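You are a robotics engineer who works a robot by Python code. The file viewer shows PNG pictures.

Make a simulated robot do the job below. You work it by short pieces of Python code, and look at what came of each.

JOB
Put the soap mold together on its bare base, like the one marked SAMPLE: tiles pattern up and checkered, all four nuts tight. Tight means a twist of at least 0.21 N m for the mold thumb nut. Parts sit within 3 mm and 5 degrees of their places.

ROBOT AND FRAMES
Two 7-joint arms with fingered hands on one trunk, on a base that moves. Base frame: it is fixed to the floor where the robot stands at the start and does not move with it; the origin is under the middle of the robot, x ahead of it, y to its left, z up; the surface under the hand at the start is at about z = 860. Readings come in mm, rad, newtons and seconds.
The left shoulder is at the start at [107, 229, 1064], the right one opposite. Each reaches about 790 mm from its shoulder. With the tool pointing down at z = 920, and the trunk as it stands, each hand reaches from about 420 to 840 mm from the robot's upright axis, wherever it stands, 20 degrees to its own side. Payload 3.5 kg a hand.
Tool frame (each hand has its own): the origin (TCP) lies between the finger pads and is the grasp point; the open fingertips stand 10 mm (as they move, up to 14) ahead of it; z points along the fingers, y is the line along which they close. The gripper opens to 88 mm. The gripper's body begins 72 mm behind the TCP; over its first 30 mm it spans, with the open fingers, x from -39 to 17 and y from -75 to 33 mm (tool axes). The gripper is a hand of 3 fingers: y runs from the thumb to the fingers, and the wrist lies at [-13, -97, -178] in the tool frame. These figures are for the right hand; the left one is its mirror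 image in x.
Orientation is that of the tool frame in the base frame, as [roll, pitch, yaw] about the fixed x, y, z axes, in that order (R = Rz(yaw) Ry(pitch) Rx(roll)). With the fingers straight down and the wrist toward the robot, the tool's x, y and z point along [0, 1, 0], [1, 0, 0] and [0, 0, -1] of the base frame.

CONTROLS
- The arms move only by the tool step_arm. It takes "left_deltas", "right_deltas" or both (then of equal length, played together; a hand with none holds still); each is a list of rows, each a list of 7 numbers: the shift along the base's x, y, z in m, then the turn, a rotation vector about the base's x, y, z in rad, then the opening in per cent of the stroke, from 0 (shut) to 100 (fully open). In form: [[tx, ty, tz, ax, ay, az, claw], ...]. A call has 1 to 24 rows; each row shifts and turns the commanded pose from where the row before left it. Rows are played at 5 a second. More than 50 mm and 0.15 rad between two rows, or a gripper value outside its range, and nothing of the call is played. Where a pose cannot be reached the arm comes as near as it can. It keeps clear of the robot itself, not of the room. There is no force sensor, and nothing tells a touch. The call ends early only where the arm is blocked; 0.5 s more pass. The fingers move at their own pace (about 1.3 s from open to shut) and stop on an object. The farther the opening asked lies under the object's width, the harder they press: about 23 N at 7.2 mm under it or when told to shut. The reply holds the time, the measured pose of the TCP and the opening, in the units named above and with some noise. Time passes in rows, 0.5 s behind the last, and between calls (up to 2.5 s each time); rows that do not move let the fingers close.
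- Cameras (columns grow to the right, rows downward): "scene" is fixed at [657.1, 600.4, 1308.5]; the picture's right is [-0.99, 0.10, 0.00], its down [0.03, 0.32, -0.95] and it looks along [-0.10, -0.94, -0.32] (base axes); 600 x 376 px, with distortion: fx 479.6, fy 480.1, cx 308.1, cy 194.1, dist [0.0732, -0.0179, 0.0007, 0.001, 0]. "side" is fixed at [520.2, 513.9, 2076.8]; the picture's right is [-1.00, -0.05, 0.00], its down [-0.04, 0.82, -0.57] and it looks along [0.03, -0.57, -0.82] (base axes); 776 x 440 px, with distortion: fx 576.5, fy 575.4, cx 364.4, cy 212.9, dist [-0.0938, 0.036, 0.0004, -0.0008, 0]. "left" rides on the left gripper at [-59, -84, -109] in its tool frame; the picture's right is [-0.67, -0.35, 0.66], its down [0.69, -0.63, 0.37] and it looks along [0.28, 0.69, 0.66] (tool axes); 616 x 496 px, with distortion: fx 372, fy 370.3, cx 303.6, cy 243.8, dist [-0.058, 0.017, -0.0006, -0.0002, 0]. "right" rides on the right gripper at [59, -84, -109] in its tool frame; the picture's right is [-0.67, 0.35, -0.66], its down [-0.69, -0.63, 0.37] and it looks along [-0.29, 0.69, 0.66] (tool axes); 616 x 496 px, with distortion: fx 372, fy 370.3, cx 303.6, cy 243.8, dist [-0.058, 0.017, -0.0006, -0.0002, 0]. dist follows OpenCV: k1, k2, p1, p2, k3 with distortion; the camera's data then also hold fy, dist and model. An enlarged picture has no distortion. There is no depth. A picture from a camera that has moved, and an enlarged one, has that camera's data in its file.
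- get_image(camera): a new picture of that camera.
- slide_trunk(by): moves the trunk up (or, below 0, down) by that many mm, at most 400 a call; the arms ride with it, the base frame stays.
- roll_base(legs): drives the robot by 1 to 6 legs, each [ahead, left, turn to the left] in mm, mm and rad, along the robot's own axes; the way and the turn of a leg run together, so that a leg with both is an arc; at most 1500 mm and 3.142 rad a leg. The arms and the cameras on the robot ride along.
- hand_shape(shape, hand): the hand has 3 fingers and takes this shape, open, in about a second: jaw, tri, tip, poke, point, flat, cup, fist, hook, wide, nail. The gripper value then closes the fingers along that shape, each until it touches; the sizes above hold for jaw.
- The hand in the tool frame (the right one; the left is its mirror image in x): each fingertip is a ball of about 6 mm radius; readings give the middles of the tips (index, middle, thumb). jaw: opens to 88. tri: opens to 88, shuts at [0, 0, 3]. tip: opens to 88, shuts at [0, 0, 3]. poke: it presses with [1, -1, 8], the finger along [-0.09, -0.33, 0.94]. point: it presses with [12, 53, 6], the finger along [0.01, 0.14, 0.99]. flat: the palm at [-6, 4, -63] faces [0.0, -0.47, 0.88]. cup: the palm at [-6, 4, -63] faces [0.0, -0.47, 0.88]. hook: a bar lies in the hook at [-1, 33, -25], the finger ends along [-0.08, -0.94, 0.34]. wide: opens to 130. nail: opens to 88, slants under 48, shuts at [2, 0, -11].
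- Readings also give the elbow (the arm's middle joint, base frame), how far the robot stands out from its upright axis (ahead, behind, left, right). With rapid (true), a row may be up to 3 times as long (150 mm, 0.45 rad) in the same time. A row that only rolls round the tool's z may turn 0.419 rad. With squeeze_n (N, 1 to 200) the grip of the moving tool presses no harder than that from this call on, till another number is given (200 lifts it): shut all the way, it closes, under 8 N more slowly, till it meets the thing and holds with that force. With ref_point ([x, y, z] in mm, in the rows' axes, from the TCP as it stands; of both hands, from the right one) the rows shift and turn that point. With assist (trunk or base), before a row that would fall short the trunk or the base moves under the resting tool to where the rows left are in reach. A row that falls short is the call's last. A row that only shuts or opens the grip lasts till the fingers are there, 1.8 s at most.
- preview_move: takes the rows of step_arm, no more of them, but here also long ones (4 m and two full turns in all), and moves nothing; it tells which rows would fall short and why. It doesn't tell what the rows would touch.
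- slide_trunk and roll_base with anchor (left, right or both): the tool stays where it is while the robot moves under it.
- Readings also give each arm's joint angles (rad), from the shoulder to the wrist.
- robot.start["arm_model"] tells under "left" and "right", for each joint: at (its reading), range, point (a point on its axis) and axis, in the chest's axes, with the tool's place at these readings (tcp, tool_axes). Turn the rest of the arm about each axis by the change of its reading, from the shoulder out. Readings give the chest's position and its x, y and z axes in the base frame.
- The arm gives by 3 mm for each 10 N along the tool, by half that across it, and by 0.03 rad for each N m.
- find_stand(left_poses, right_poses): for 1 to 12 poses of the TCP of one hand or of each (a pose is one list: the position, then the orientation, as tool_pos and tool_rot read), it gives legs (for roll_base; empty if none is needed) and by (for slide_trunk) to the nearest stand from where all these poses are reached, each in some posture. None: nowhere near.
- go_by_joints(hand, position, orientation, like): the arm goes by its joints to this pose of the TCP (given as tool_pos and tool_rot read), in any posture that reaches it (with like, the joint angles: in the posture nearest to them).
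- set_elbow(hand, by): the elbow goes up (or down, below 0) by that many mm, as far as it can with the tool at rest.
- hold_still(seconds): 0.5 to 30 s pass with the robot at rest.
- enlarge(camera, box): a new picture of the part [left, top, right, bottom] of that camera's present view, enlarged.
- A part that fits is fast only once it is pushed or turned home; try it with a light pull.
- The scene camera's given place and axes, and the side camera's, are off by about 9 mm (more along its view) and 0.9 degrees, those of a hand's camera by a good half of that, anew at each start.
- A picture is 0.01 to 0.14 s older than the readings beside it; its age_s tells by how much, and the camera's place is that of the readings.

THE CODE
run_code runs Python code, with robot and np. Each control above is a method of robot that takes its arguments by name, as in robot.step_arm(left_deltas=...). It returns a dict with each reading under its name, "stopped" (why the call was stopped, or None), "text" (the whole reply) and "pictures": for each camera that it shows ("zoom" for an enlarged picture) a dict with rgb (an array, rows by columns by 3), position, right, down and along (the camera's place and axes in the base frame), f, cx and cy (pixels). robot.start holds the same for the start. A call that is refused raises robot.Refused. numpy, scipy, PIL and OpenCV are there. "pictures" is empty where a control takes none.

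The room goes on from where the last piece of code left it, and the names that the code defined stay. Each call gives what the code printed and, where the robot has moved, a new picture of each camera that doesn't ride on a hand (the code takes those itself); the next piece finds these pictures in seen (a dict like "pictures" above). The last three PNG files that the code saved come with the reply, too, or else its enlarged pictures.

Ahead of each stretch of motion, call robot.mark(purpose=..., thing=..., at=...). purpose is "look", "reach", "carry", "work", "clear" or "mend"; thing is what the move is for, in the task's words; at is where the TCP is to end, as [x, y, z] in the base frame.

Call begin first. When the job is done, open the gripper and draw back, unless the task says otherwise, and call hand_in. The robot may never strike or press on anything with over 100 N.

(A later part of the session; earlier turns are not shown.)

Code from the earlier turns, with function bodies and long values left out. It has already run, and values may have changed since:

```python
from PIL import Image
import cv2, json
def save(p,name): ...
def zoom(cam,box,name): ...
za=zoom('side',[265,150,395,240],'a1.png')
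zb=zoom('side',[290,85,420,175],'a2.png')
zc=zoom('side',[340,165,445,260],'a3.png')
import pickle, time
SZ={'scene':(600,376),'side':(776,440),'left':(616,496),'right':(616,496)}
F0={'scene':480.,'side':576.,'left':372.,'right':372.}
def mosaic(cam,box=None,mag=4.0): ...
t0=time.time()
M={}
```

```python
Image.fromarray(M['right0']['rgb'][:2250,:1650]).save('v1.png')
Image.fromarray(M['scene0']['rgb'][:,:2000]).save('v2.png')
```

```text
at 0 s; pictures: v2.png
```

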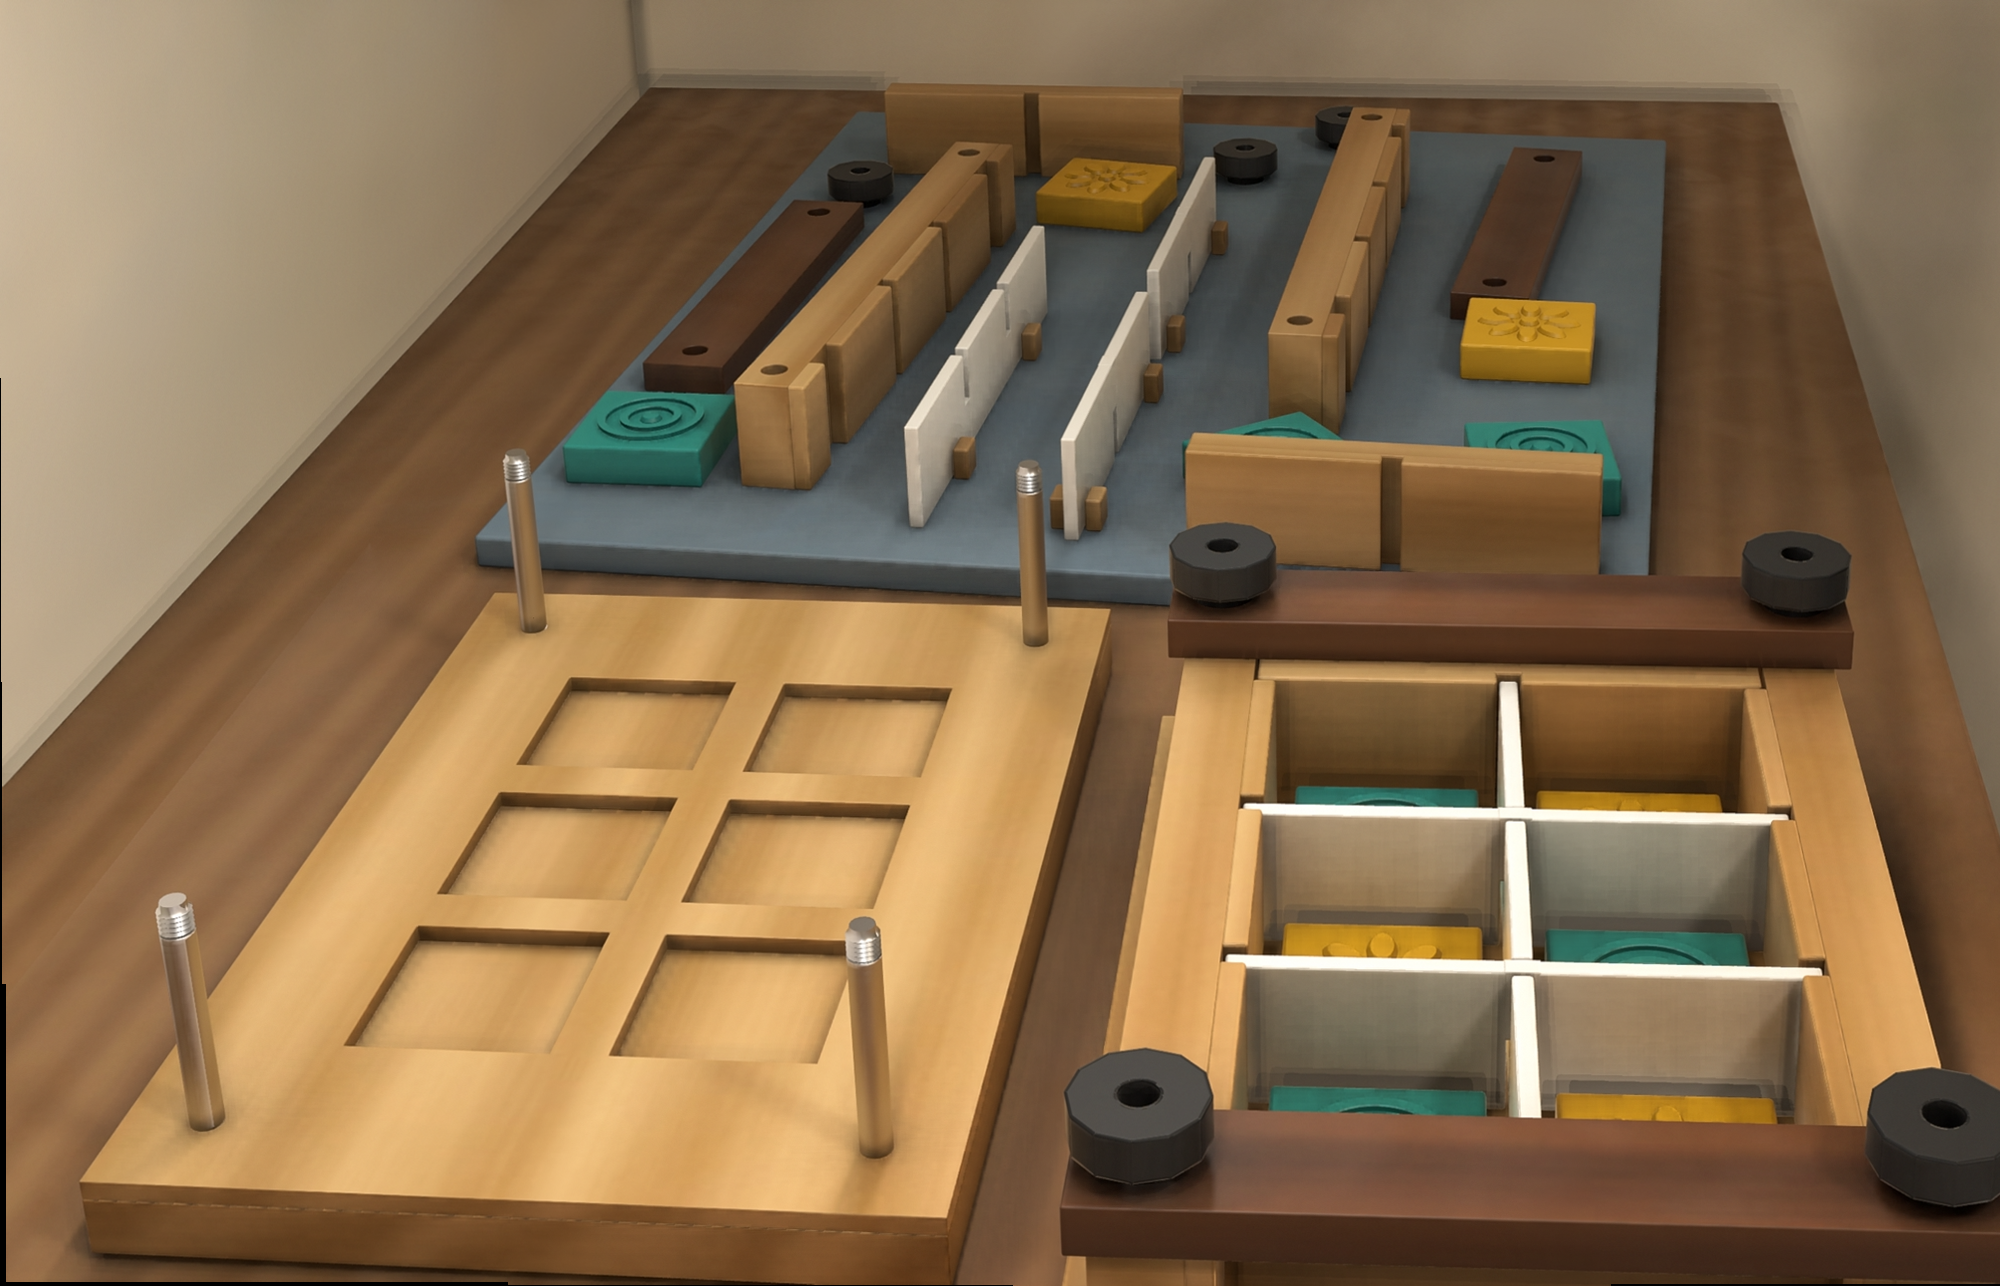

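View /workdir/runs/start0/v1.png

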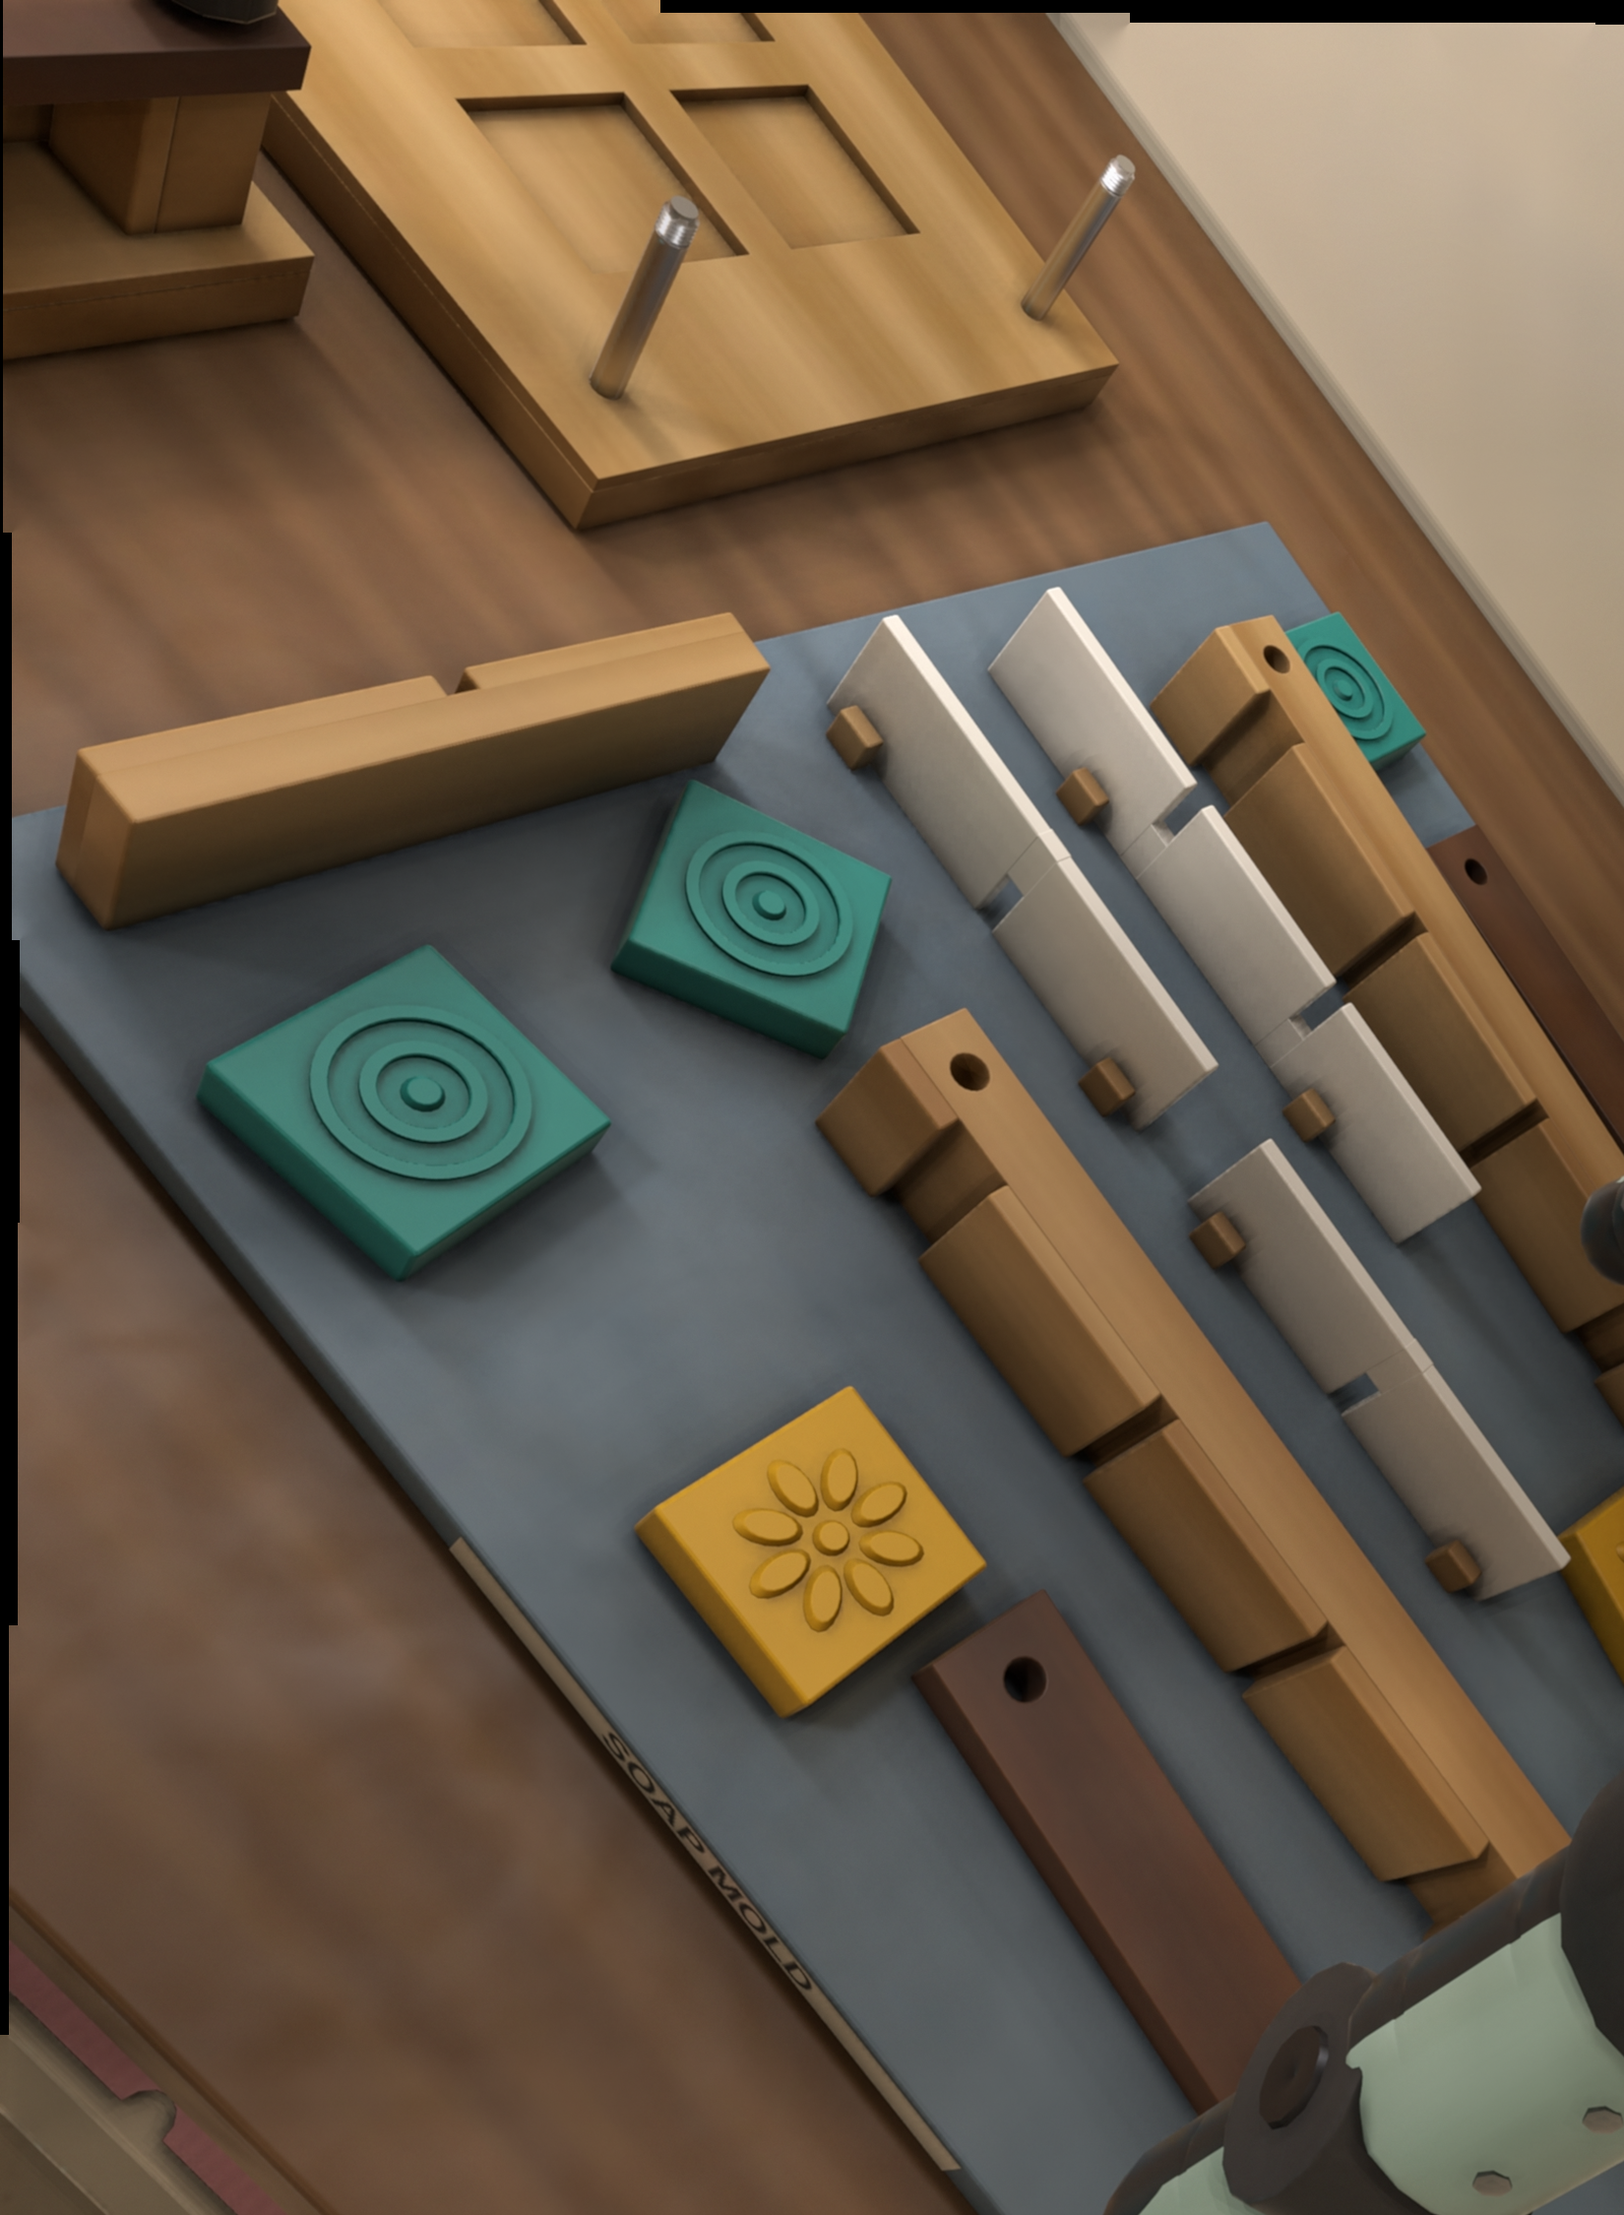

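View /workdir/runs/start0/v2.png

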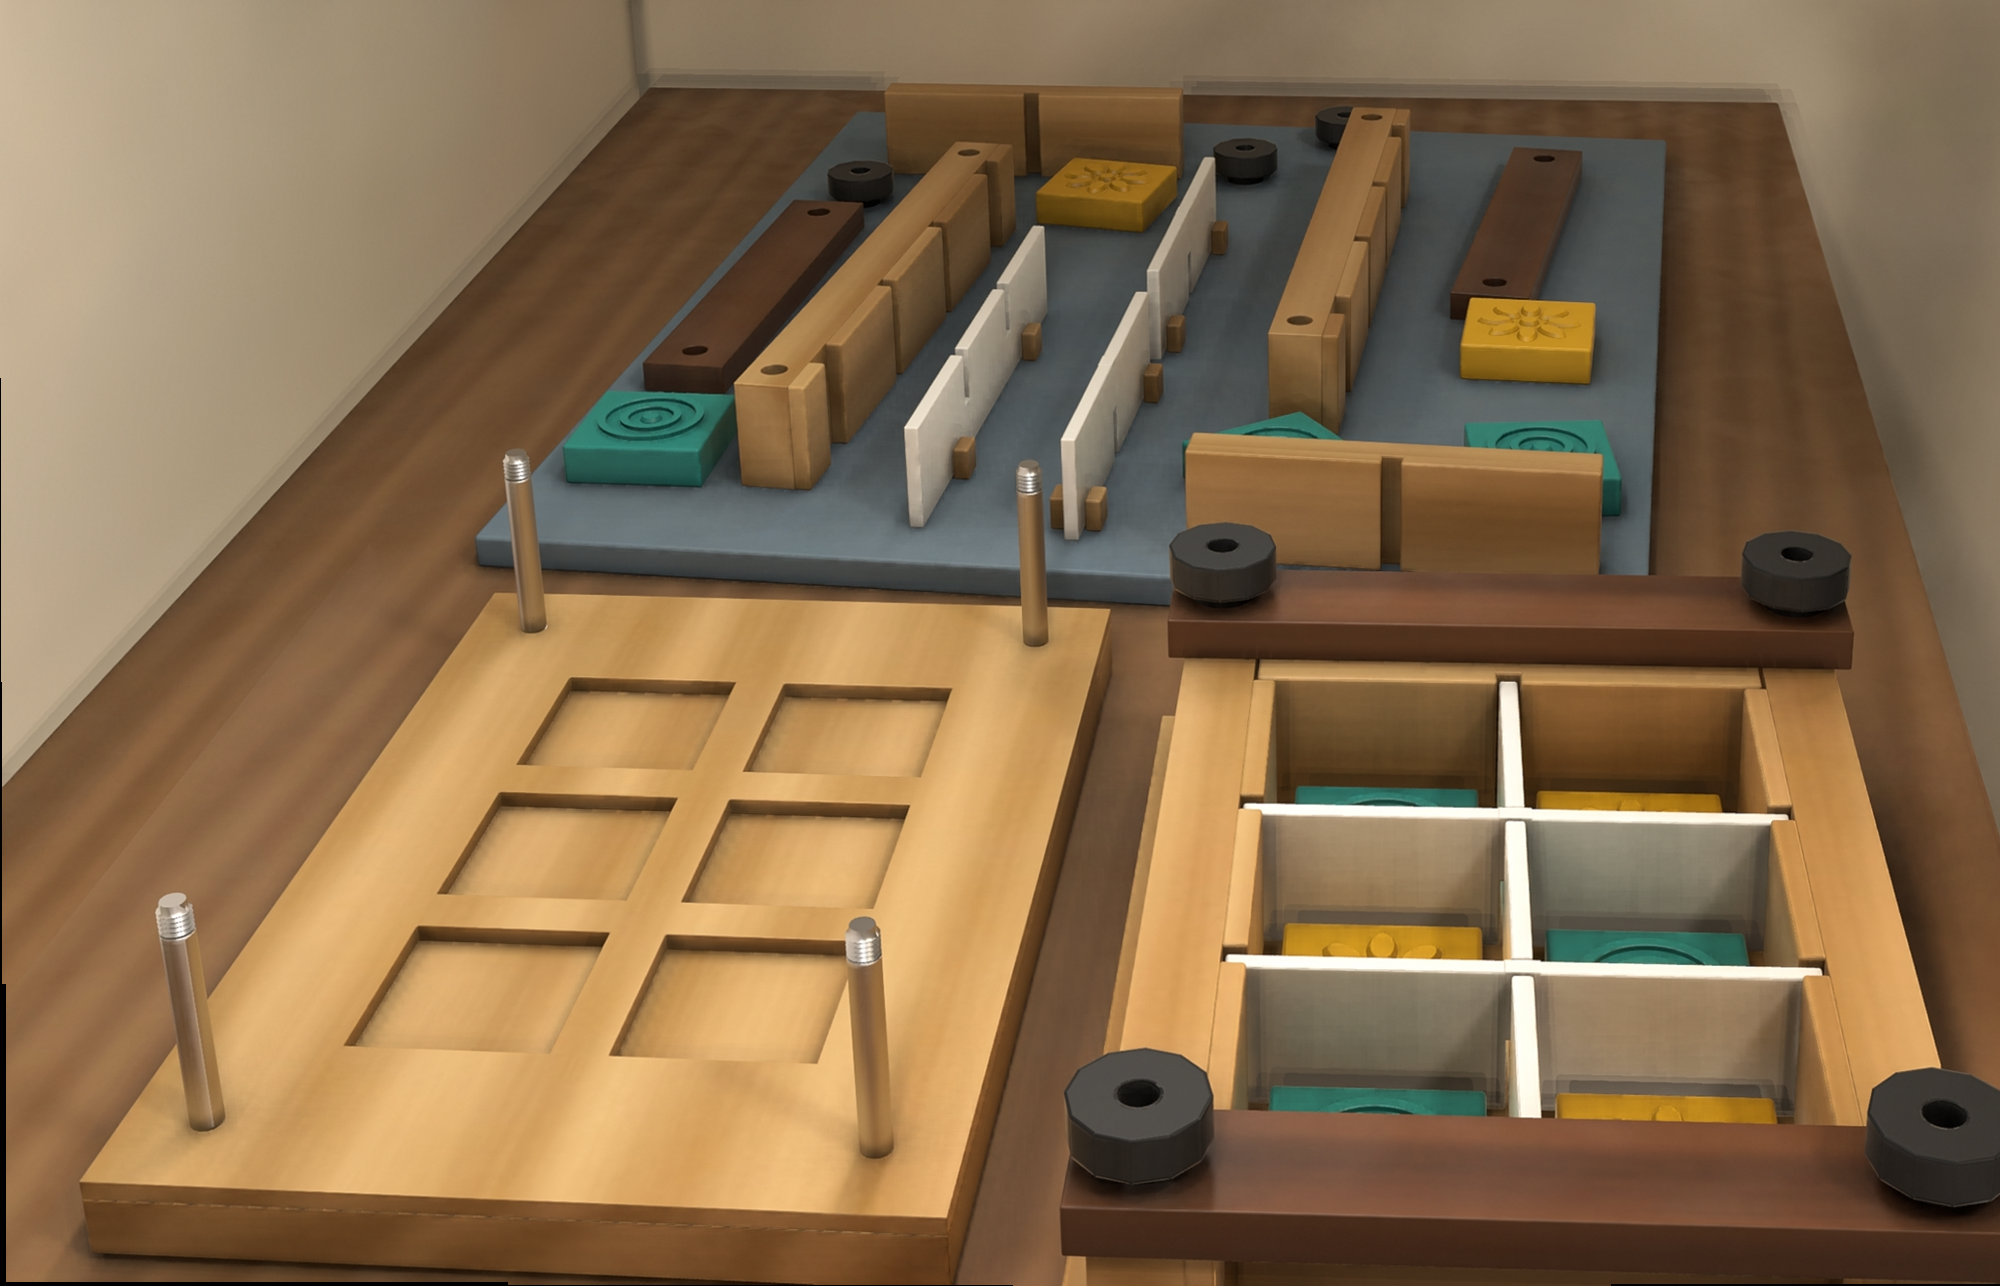

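```python
from scipy.spatial.transform import Rotation as Rot
from scipy.optimize import least_squares
np.set_printoptions(precision=2,suppress=True,linewidth=170)
def orth(P):
    R=np.array([P['right'],P['down'],P['along']]).T
    U,S,Vt=np.linalg.svd(R); return U@Vt
def proj(P,X,R=None,C=None):
    R=P['R'] if R is None else R; C=P['C'] if C is None else C
    q=(np.asarray(X,float)-C)@R
    return np.stack([P['f']*q[...,0]/q[...,2]+P['cx'],P['f']*q[...,1]/q[...,2]+P['cy']],-1)
def ray(P,uv):
    uv=np.asarray(uv,float); d=np.stack([(uv[...,0]-P['cx'])/P['f'],(uv[...,1]-P['cy'])/P['f'],np.ones(uv.shape[:-1])],-1)@P['R'].T
    return d/np.linalg.norm(d,axis=-1,keepdims=True)
def onz(P,uv,z):
    d=ray(P,uv); t=(z-P['C'][2])/d[...,2]; return P['C']+d*t[...,None]
def tri(obs):
    A=np.zeros((3,3));b=np.zeros(3)
    for P,uv in obs:
        d=ray(P,uv);Q=np.eye(3)-np.outer(d,d);A+=Q;b+=Q@P['C']
    return np.linalg.solve(A,b)
for P in M.values():
    P['R0']=orth(P);P['C0']=np.array(P['position']);P['R']=P['R0'].copy();P['C']=P['C0'].copy()
O={}
def add(view,names,pts,s=1):
    for n,p in zip(names.split(),pts):
        if p is not None: O.setdefault(n,{})[view]=(np.array(p,float)+0.5)*s-0.5
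N1='Pfr Pnr Pfl Pnl Qfr Qnr Qfl Qnl Bfr Bnr Bfl Bnl'
N2=' '.join(f'K{a}{i}' for a in ['fr','nr','fm','nm','fl','nl'] for i in range(4))
N3='Tfr Tnr Tfl Tnl Wfr Wfl Wnr Wnl Cfr Cfl Cnr Cnl y1 y2 y3 g1 g2 g3 n1 n2 n3 n4 Sfr Snr Sfl Snl'
add('side0',N1,[(395,968),(785,1045),(167,1530),(599,1629),(416,1048),(794,1125),(199,1600),(615,1694),(388,992),(858,1086),(124,1643),(653,1766)])
add('side0',N2,[(441,1121),(563,1145),(524,1256),(400,1230),(599,1153),(723,1178),(686,1290),(561,1264),(387,1263),(512,1290),(471,1405),(343,1378),(549,1297),(675,1324),(638,1441),(508,1413),(330,1413),(458,1440),(414,1564),(283,1535),(496,1449),(626,1477),(585,1602),(453,1573)])
add('side0',N3,[(754,124),(1539,293),(376,880),(1288,1115),(829,354),(617,756),(1223,327),(1072,731),(692,373),(563,627),(1396,353),(1286,598),(880,178),(966,348),(1296,687),(519,750),(1030,876),(1250,908),(737,300),(1026,218),(1109,300),(1222,240),(906,1215),(1330,1295),(740,1846),(1212,1946)])
add('scene0',N1,[(516,454),(1029,465),(173,900),(863,924),(534,626),(1035,640),(207,1123),(876,1150),(495,593),(1110,609),(80,1182),(947,1218)])
add('scene0',N2,[(571,678),(736,682),(692,769),(517,764),(786,684),(952,688),(920,776),(743,771),(500,792),(678,797),(628,899),(438,893),(731,799),(911,805),(873,908),(682,902),(418,926),(610,932),(550,1052),(344,1045),(667,935),None,(817,1063),(609,1055)])
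add('scene0',N3,[(857,112),(1665,141),(477,538),None,(968,153),(774,370),(1371,117),(1299,320),(819,212),(694,350),(1544,159),(1494,282),None,(1107,176),(1529,321),(651,416),None,None,(860,170),None,(1245,148),None,(1222,545),(1797,554),(1138,1092),(1944,1113)])
s=1763/1649
add('left0',N1,[(611,616),(826,908),(113,1032),(211,1342),(685,709),(899,996),(201,1090),(307,1391),(715,638),(1001,996),(153,1087),(279,1467)],s)
add('left0',N2,[(640,797),(698,883),(579,971),(528,884),(717,910),(784,1009),(653,1098),(595,999),(497,907),(546,995),(436,1076),(394,988),(562,1024),(617,1124),(497,1205),(450,1105),(366,1010),(406,1100),(304,1173),(270,1085),(419,1127),(464,1228),(355,1303),(316,1202)],s)
add('left0','Tfl Tnl Wfl Cfl g1 g2 Sfr Snr Sfl',[(832,504),(1530,1412),(1084,440),(1259,231),(1050,394),(1491,839),(717,1186),(1036,1702),(103,1601)],s)
add('right0','Pfr Pnr Qfr Qnr Bfr Bnr Kfr0 Kfr1 Kfr2 Kfr3 Knr0 Knr2 Knr3 Tfl Wfl Wnl Cfl Cnl g1 g2 g3 y3',[(1140,168),(693,212),(1051,315),(617,394),(1137,370),(608,487),(935,236),(804,252),(681,92),(822,86),(761,258),(463,101),(634,94),(1288,530),(1297,669),(985,1088),(1499,885),(1041,1705),(1367,700),(782,917),(430,1108),(844,1560)])
names=[n for n in O if len(O[n])>=2]; views=list(M)
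X0=np.array([tri([(M[v],uv) for v,uv in O[n].items()]) for n in names])
groups=[[n for n in names if n[0] in 'BKQ'],[n for n in names if n[0]=='P'],[n for n in names if n[0]=='T'],[n for n in names if n[0]=='W'],[n for n in names if n[0]=='C'],[n for n in names if n[0] in 'yg'],[n for n in names if n[0]=='S']]
def unpack(x):
    cams={v:(M[v]['R0']@Rot.from_rotvec(x[6*i:6*i+3]).as_matrix(),M[v]['C0']+x[6*i+3:6*i+6]) for i,v in enumerate(views)}
    return cams,x[6*len(views):].reshape(-1,3)
def res(x):
    cams,X=unpack(x);r=[]
    for j,n in enumerate(names):
        for v,uv in O[n].items(): r+=list((proj(M[v],X[j],*cams[v])-uv)/1.0)
    for i,v in enumerate(views):
        k=1 if v[0]=='s' else 0.55
        r+=list(x[6*i:6*i+3]/(0.009*k))+list(x[6*i+3:6*i+6]/(5.5*k))
    for g in groups:
        z=np.array([X[names.index(n),2] for n in g]); r+=list((z-z.mean())/0.2)
    return np.array(r)
sol=least_squares(res,np.r_[np.zeros(6*len(views)),X0.ravel()],loss='soft_l1',x_scale='jac')
cams,X=unpack(sol.x)
for i,v in enumerate(views):
    M[v]['R'],M[v]['C']=cams[v]; print(v,np.degrees(sol.x[6*i:6*i+3]),sol.x[6*i+3:6*i+6])
PT=dict(zip(names,X))
for n in names:
    if n[0]!='K' or n[1:3] in('fr','nl'): print(n,PT[n],max(np.linalg.norm(proj(M[v],PT[n])-uv) for v,uv in O[n].items()).round(1))
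```

```text
side0 [ 0.2  -0.26 -0.1 ] [ 3.65 -0.92 -6.78]
scene0 [-0.82  0.12  0.58] [ 0.76  8.89 -1.62]
left0 [-0.38 -0.11 -0.07] [ 0.01 -1.69 -0.72]
right0 [-0.06 -0.28  0.46] [-1.25  0.34  4.23]
Pfr [ 804.37 -217.52  939.53] 1.6
Pnr [ 648.28 -188.96  939.61] 1.1
Pfl [848.56  21.89 939.6 ] 1.7
Pnl [692.21  50.58 939.61] 2.2
Qfr [ 804.81 -217.78  880.03] 1.4
Qnr [ 648.57 -189.28  879.89] 1.2
Qfl [848.73  22.87 879.9 ] 1.4
Qnl [692.62  51.44 879.92] 0.8
Bfr [ 820.26 -243.77  879.79] 0.6
Bnr [ 624.19 -207.87  879.84] 0.9
Bfl [872.68  40.88 879.84] 1.2
Bnl [676.29  76.93 879.82] 1.7
Kfr0 [ 789.37 -183.77  879.84] 0.6
Kfr1 [ 739.35 -174.65  879.95] 1.0
Kfr2 [ 748.46 -124.6   879.98] 0.5
Kfr3 [ 798.52 -133.63  879.93] 0.7
Knl0 [748.24 -42.39 879.8 ] 0.8
Knl1 [698.23 -33.24 879.95] 0.7
Knl2 [707.47  16.94 879.91] 0.4
Knl3 [757.53   7.84 879.87] 0.6
Tfr [ 719.43 -772.31  869.14] 0.4
Tnr [ 332.49 -674.13  869.13] 0.3
Tfl [ 836.73 -307.44  869.14] 1.9
Tnl [ 450.48 -209.86  869.09] 0.7
Wfr [ 664.45 -579.58  909.86] 0.3
Wfl [ 735.02 -346.18  909.9 ] 0.7
Wnr [ 484.78 -605.24  909.89] 0.3
Wnl [ 544.92 -368.89  909.87] 0.3
Cfr [ 730.57 -590.84  881.85] 0.4
Cfl [ 771.99 -436.79  881.88] 0.9
Cnr [ 402.73 -619.31  881.86] 0.3
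Cnl [ 453.56 -468.58  881.9 ] 0.3
y2 [ 603.5  -609.01  886.09] 0.5
y3 [ 449.27 -415.76  885.99] 0.8
g1 [ 781.73 -365.36  886.1 ] 0.8
g2 [ 559.59 -310.18  886.09] 0.5
g3 [ 467.81 -298.58  886.05] 0.2
n1 [ 713.67 -635.6   885.09] 0.0
n3 [ 537.92 -644.22  884.83] 0.2
Sfr [ 596.59 -112.56  947.51] 0.3
Snr [439.82 -86.88 947.56] 0.5
Sfl [635.52 128.04 947.58] 0.6
Snl [478.76 153.41 947.53] 0.3
at 0 s; pictures: none, as the robot has not moved
```

```python
def Rz(a): c,s=np.cos(a),np.sin(a); return np.array([[c,-s,0],[s,c,0],[0,0,1.]])
def ortho(P,org,yaw,xr,yr,s=5,grid=10,R=None):
    # picture: columns = local +y reversed (left is +y), rows = local x reversed (up is +x)
    ys=np.arange(yr[1],yr[0],-1/s); xs=np.arange(xr[1],xr[0],-1/s)
    Y,Xx=np.meshgrid(ys,xs); L=np.stack([Xx,Y,0*Y],-1)
    R=Rz(yaw) if R is None else R
    uv=proj(P,L@R.T+np.array(org)).astype(np.float32)
    im=cv2.remap(P['rgb'],uv[...,0],uv[...,1],cv2.INTER_CUBIC)
    if grid:
        for y in np.arange(np.ceil(yr[0]/grid)*grid,yr[1],grid):
            c=int(round((yr[1]-y)*s)); cv2.line(im,(c,0),(c,8),(255,255,255),1); cv2.putText(im,str(int(y)),(c-10,20),0,0.35,(255,255,255),1)
        for x in np.arange(np.ceil(xr[0]/grid)*grid,xr[1],grid):
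            r=int(round((xr[1]-x)*s)); cv2.line(im,(0,r),(8,r),(255,255,255),1); cv2.putText(im,str(int(x)),(10,r+4),0,0.35,(255,255,255),1)
    return im
def yawof(a,b): d=b-a; return np.arctan2(d[1],d[0])-np.pi/2
ims=[]
for a,b,vs in [('Wnr','Wnl',['side0','right0']),('Wfr','Wfl',['side0'])]:
    c=(PT[a]+PT[b])/2; yw=yawof(PT[a],PT[b]); print(c,np.degrees(yw),np.linalg.norm(PT[a]-PT[b]))
    for v in vs: ims.append(ortho(M[v],c,yw,(-25,20),(-145,145),5))
c=(PT['Cnr']+PT['Cnl'])/2; yw=yawof(PT['Cnr'],PT['Cnl']); print(c,np.degrees(yw),np.linalg.norm(PT['Cnr']-PT['Cnl']))
ims.append(ortho(M['side0'],c,yw,(-22,22),(-145,145),5))
Image.fromarray(np.vstack(ims)).save('a1.png')
c=np.mean([PT[n] for n in ['Sfr','Snr','Sfl','Snl']],0); yw=yawof(PT['Sfr']+PT['Snr'],PT['Sfl']+PT['Snl']); print(c,np.degrees(yw))
c[2]=879.9+40.7
Image.fromarray(ortho(M['side0'],c,yw,(-100,100),(-145,145),5)).save('a2.png')
```

```text
[ 514.85 -487.07  909.88] -14.275904950974745 243.88336024698435
[ 699.73 -462.88  909.88] -16.823931299686905 243.8368028796679
[ 428.15 -543.94  881.88] -18.633834832010148 159.07337485203757
[537.67  20.5  947.54] -9.197826598264847
at 0 s; pictures: a1.png, a2.png
```

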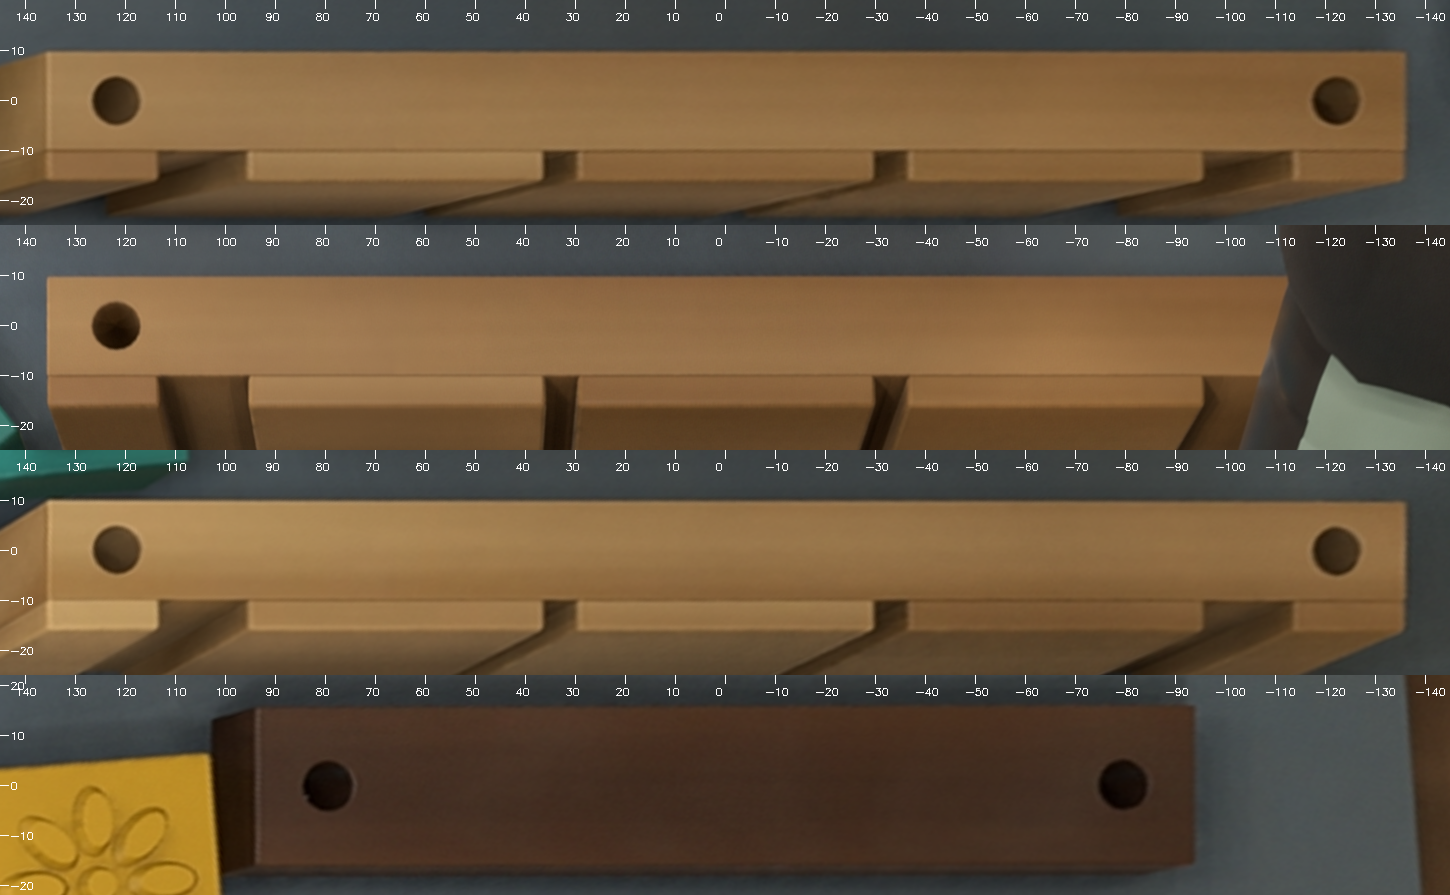

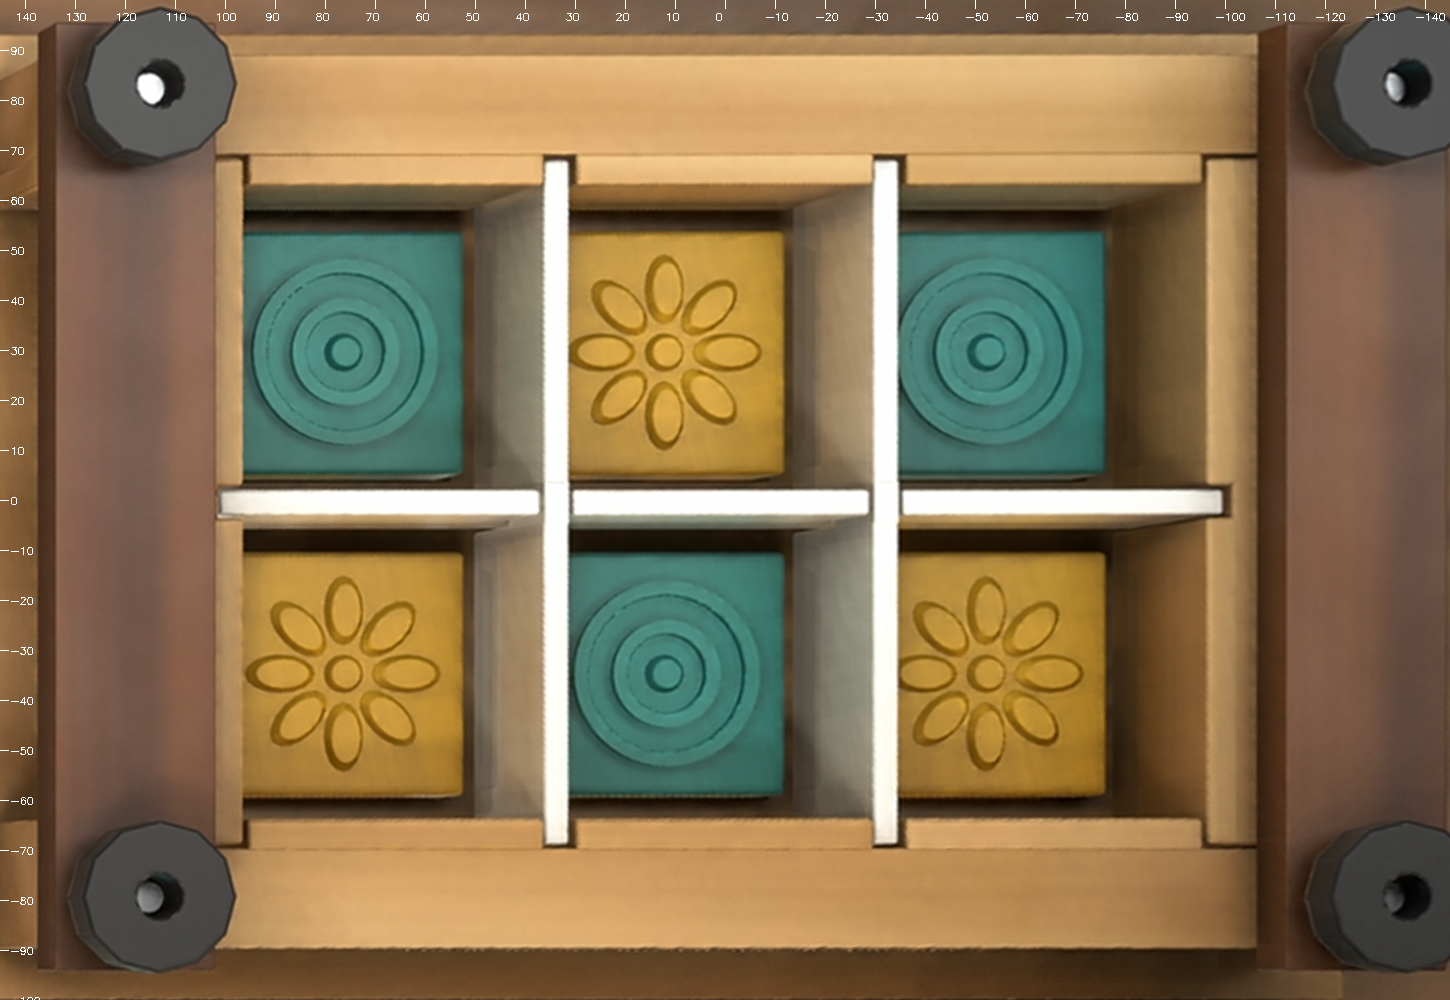

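```python
S=M['side0']
print('corner',onz(S,(552,8),860),'back',onz(S,(15,1172),860),'right wall',onz(S,(1648,180),860))
print('front edge',onz(S,(1648,440),860),onz(S,(1535,1100),860),onz(S,(1356,2130),860))
M['sideW']=mosaic('side',None,2); M['sceneW']=mosaic('scene',None,2)
for a,b in (('sideW','side0'),('sceneW','scene0')):
    M[a]['R']=M[b]['R'];M[a]['C']=M[b]['C']
save(M['sideW'],'a1.png');save(M['sceneW'],'a2.png')
print(M['sideW']['rgb'].shape,M['sceneW']['rgb'].shape)
print(robot.start['text'])
```

```text
corner [ 833.22 -862.96  860.  ] back [ 962.11 -163.35  860.  ] right wall [ 274.07 -763.27  860.  ]
front edge [ 283.61 -590.35  860.  ] [ 349.53 -227.11  860.  ] [425.33 185.61 860.  ]
(931, 1626, 3) (746, 1183, 3)
t: 0.0
left_tool_pos: [397.2, -78.7, 1274.9]
left_tool_rot: [-3.138, -0.002, 1.572]
left_width: 87.7
left_shape: jaw
left_fingertips: [[-4.6, 48.4, 2.4], [9.7, 49.9, 2.6], [0.9, -50.1, 0.3]]
left_joint angles: [2.964, 0.562, -1.51, 1.147, -1.901, 2.178, -2.681]
left_elbow: [239.5, 189.8, 1333.3]
right_tool_pos: [358.9, -431.0, 1149.7]
right_tool_rot: [-3.141, -0.001, 1.57]
right_width: 87.3
right_shape: jaw
right_fingertips: [[4.9, 48.3, 1.9], [-9.3, 50.7, 1.9], [0.2, -50.2, 1.3]]
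right_joint angles: [-0.368, 1.726, 1.63, 1.854, 2.67, -2.337, 1.304]
right_elbow: [101.7, -531.4, 1109.3]
trunk travel left (down, up): [-125.0, 330.0]
robot x, y, heading: [2.7, -0.5, 0.006]
stands out: [462.0, 238.0, 284.0, 600.0]
chest position: [58.4, -2.1, 1038.4]
chest axes: [[0.9588, 0.0005, -0.2841], [0.0, 1.0, 0.0019], [0.2841, -0.0019, 0.9588]]
at 0 s; pictures: a1.png, a2.png
```

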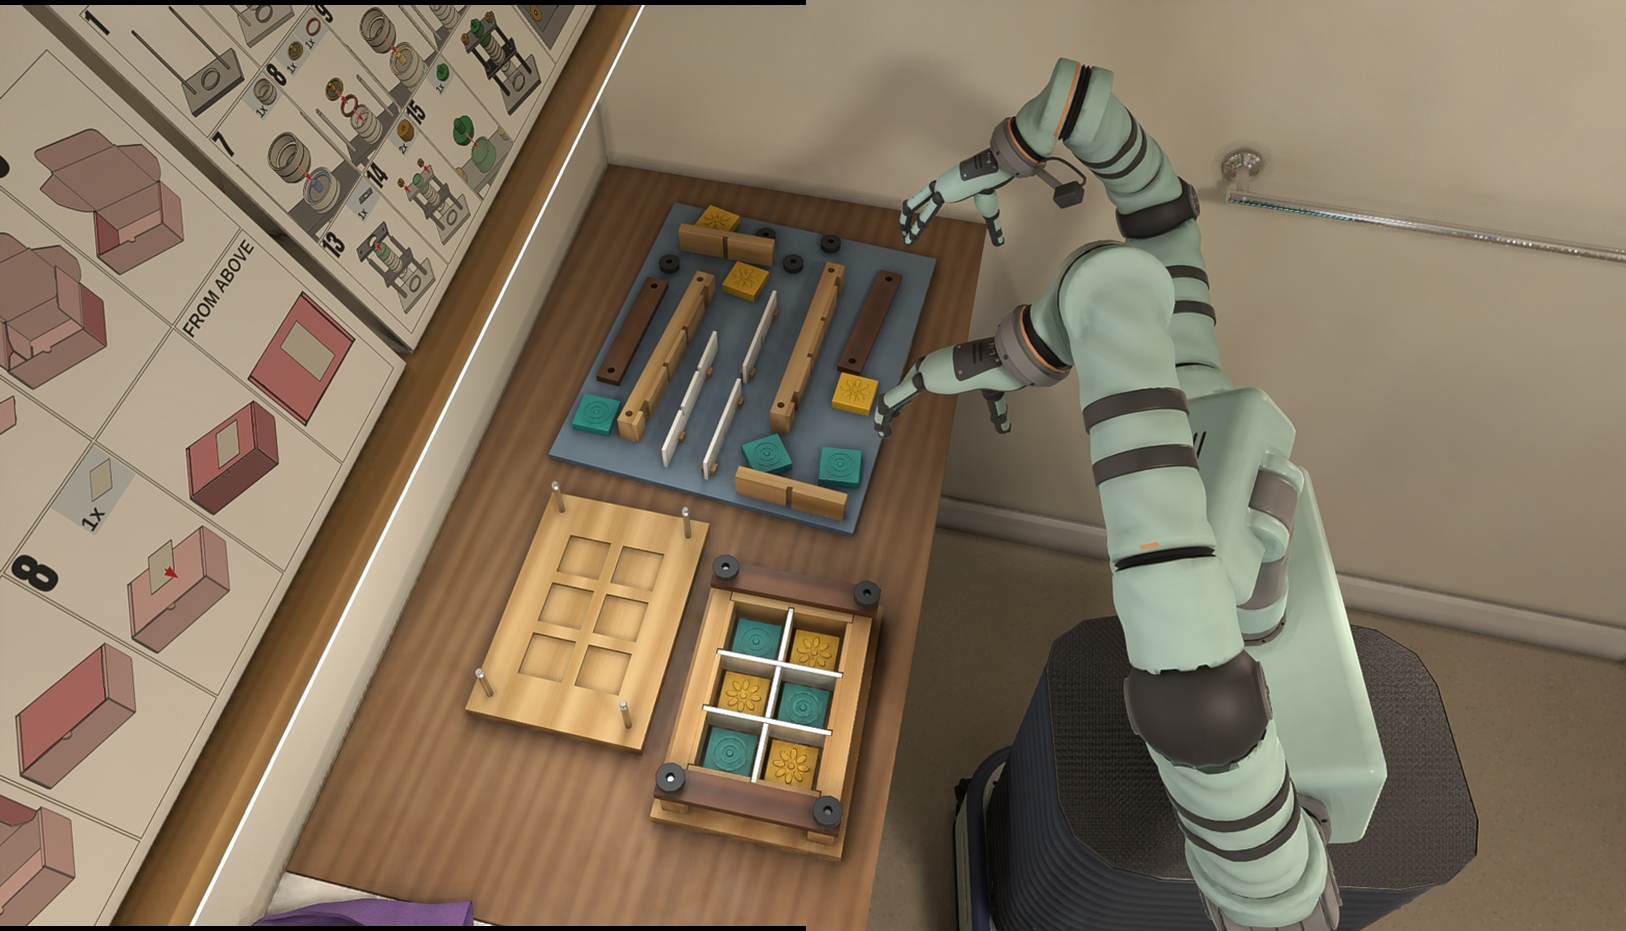

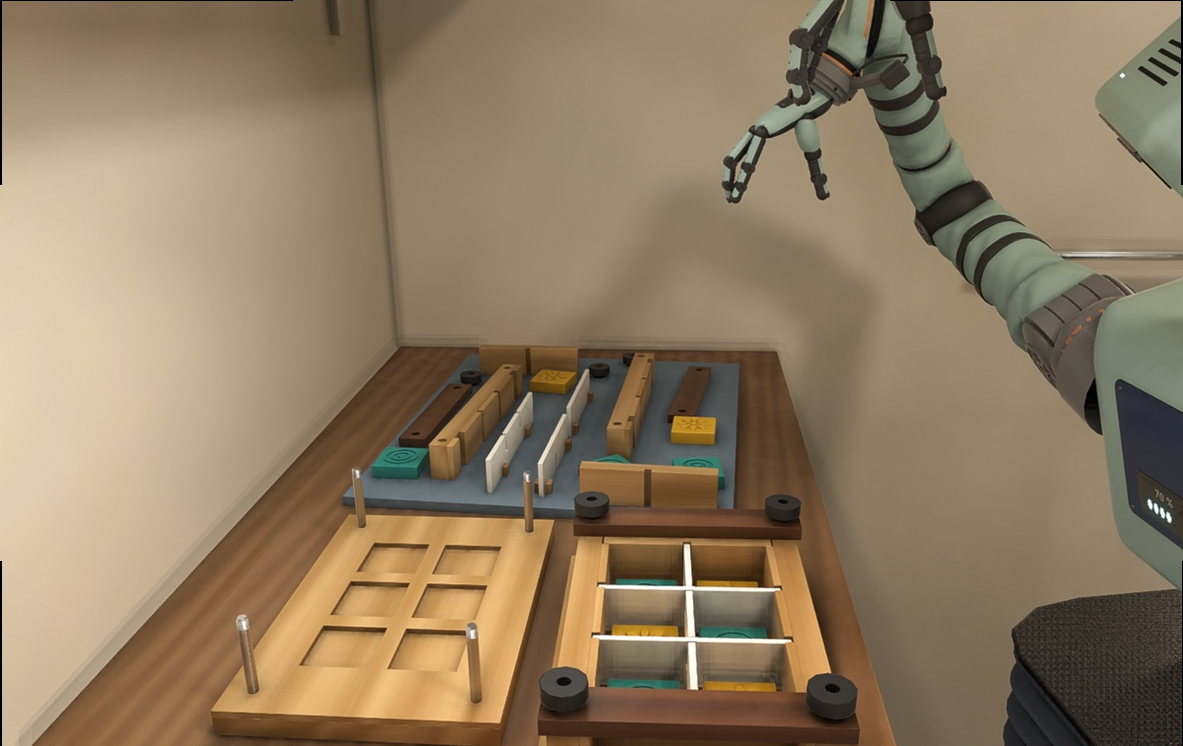

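```python
AM=robot.start['arm_model']
RN=np.array([[0,1,0],[1,0,0],[0,0,-1.]])
def Rt(psi_deg): return Rz(np.radians(psi_deg))@RN
def rodr(a,t):
    K=np.array([[0,-a[2],a[1]],[a[2],0,-a[0]],[-a[1],a[0],0]]); return np.eye(3)+np.sin(t)*K+(1-np.cos(t))*K@K
class Arm:
    def __init__(s,h):
        m=AM[h]; s.q0=np.array(m['at']); s.rng=np.array(m['range']); s.p=np.array(m['point']); s.a=np.array(m['axis']); s.a/=np.linalg.norm(s.a,axis=1)[:,None]
        s.tcp=np.array(m['tcp']); U,_,Vt=np.linalg.svd(np.array(m['tool_axes']).T); s.R=U@Vt
    def fk(s,q,ch):
        R=ch[1].copy();t=ch[0].copy();ps=[];ax=[]
        for i in range(7):
            ps.append(R@s.p[i]+t);ax.append(R@s.a[i])
            Ri=rodr(s.a[i],q[i]-s.q0[i]); t=t+R@(s.p[i]-Ri@s.p[i]); R=R@Ri
        return R@s.tcp+t,R@s.R,np.array(ps),np.array(ax)
    def ik(s,p,R,ch,q,it=60,mar=0.03):
        q=np.array(q,float);lo,hi=s.rng[:,0]+mar,s.rng[:,1]-mar
        for k in range(it):
            pp,RR,ps,ax=s.fk(q,ch)
            e=np.r_[(p-pp)/300,Rot.from_matrix(R@RR.T).as_rotvec()]
            if np.linalg.norm(e)<3e-4: break
            J=np.vstack([np.cross(ax,pp-ps).T/300,ax.T]); w=np.ones(7)
            for _ in range(3):
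                Jw=J*w; dq=w*(Jw.T@np.linalg.solve(Jw@Jw.T+1e-3*np.eye(6),e))
                bad=((q<=lo+1e-9)&(dq<0))|((q>=hi-1e-9)&(dq>0))
                if not bad.any(): break
                w[bad]=0
            dq*=min(1,0.3/max(np.abs(dq).max(),1e-9)); q=np.clip(q+dq,lo,hi)
        return q,np.linalg.norm(e)
ARM={h:Arm(h) for h in('left','right')}
def chest(r): 
    U,_,Vt=np.linalg.svd(np.array(r['chest axes']).T); return np.array(r['chest position']),U@Vt
ch0=chest(robot.start)
for h in ARM:
    pp,RR,ps,ax=ARM[h].fk(ARM[h].q0,ch0); print(h,pp,'\n',ps)
A=ARM['right']
TH=np.radians(-10.4); RT=Rz(TH)
for n in ['Bnr','Bfl','Wnr','Wnl','Tfr','Tnr','g3']: print(n,RT.T@PT[n])
W=M['sideW']
for z in (1350,1400,1450,1500,1600): print('shelf edge',z,RT.T@onz(W,(420,460),z),RT.T@onz(W,(640,10),z))
for z in (100,200,300): print('base front',z,onz(W,(955,800),z),onz(W,(962,920),z))
print('rail',RT.T@tri([(W,(1400,226)),(M['sceneW'],(1120,255))]))
def pose6(p,psi): return list(map(float,p))+[np.pi,0,float(np.pi/2+np.radians(psi))]
print(robot.find_stand(right_poses=[pose6([848,22,950],-10),pose6([665,-725,885],-10),pose6([430,-540,880],-15),pose6([468,-298,880],-10)])['text'])
print(robot.find_stand(right_poses=[pose6([848,22,950],-10),pose6([848,22,950],80),pose6([665,-725,885],-10),pose6([515,-487,900],166),pose6([468,-298,880],-10)])['text'])
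```

```text
left [ 394.64  -76.77 1277.91] 
 [[  93.84  172.92 1028.45]
 [ 107.81  228.65 1063.73]
 [ 147.67  225.59 1144.74]
 [ 239.88  189.53 1333.04]
 [ 266.39  115.92 1388.56]
 [ 297.49  -63.91 1455.55]
 [ 330.58  -63.93 1411.64]]
right [ 355.86 -429.33 1152.39] 
 [[  93.84 -173.08 1028.51]
 [  87.33 -240.09 1031.76]
 [  86.96 -329.12 1047.24]
 [ 102.07 -532.73 1107.03]
 [ 155.13 -521.49 1186.14]
 [ 258.75 -441.97 1330.08]
 [ 291.96 -441.99 1286.24]]
Bnr [651.46 -91.77 879.84]
Bfl [850.97 197.74 879.84]
Wnr [ 586.07 -507.79  909.89]
Wnl [ 602.56 -264.46  909.87]
Tfr [ 847.03 -629.75  869.14]
Tnr [ 448.72 -603.04  869.13]
g3 [ 514.02 -209.23  886.05]
shelf edge 1350 [ 789.2   176.93 1350.  ] [ 790.16 -406.73 1350.  ]
shelf edge 1400 [ 763.74  206.25 1400.  ] [ 764.64 -336.88 1400.  ]
shelf edge 1450 [ 738.29  235.56 1450.  ] [ 739.11 -267.04 1450.  ]
shelf edge 1500 [ 712.83  264.88 1500.  ] [ 713.59 -197.19 1500.  ]
shelf edge 1600 [ 661.92  323.52 1600.  ] [ 662.55  -57.49 1600.  ]
base front 100 [ 225.73 -145.87  100.  ] [223.52  50.37 100.  ]
base front 200 [ 240.86 -112.42  200.  ] [238.77  73.85 200.  ]
base front 300 [255.99 -78.98 300.  ] [254.01  97.34 300.  ]
rail [-105.28 -658.56 1017.19]
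legs: None
by: None
legs: None
by: None
at 0 s; pictures: scene, side
```

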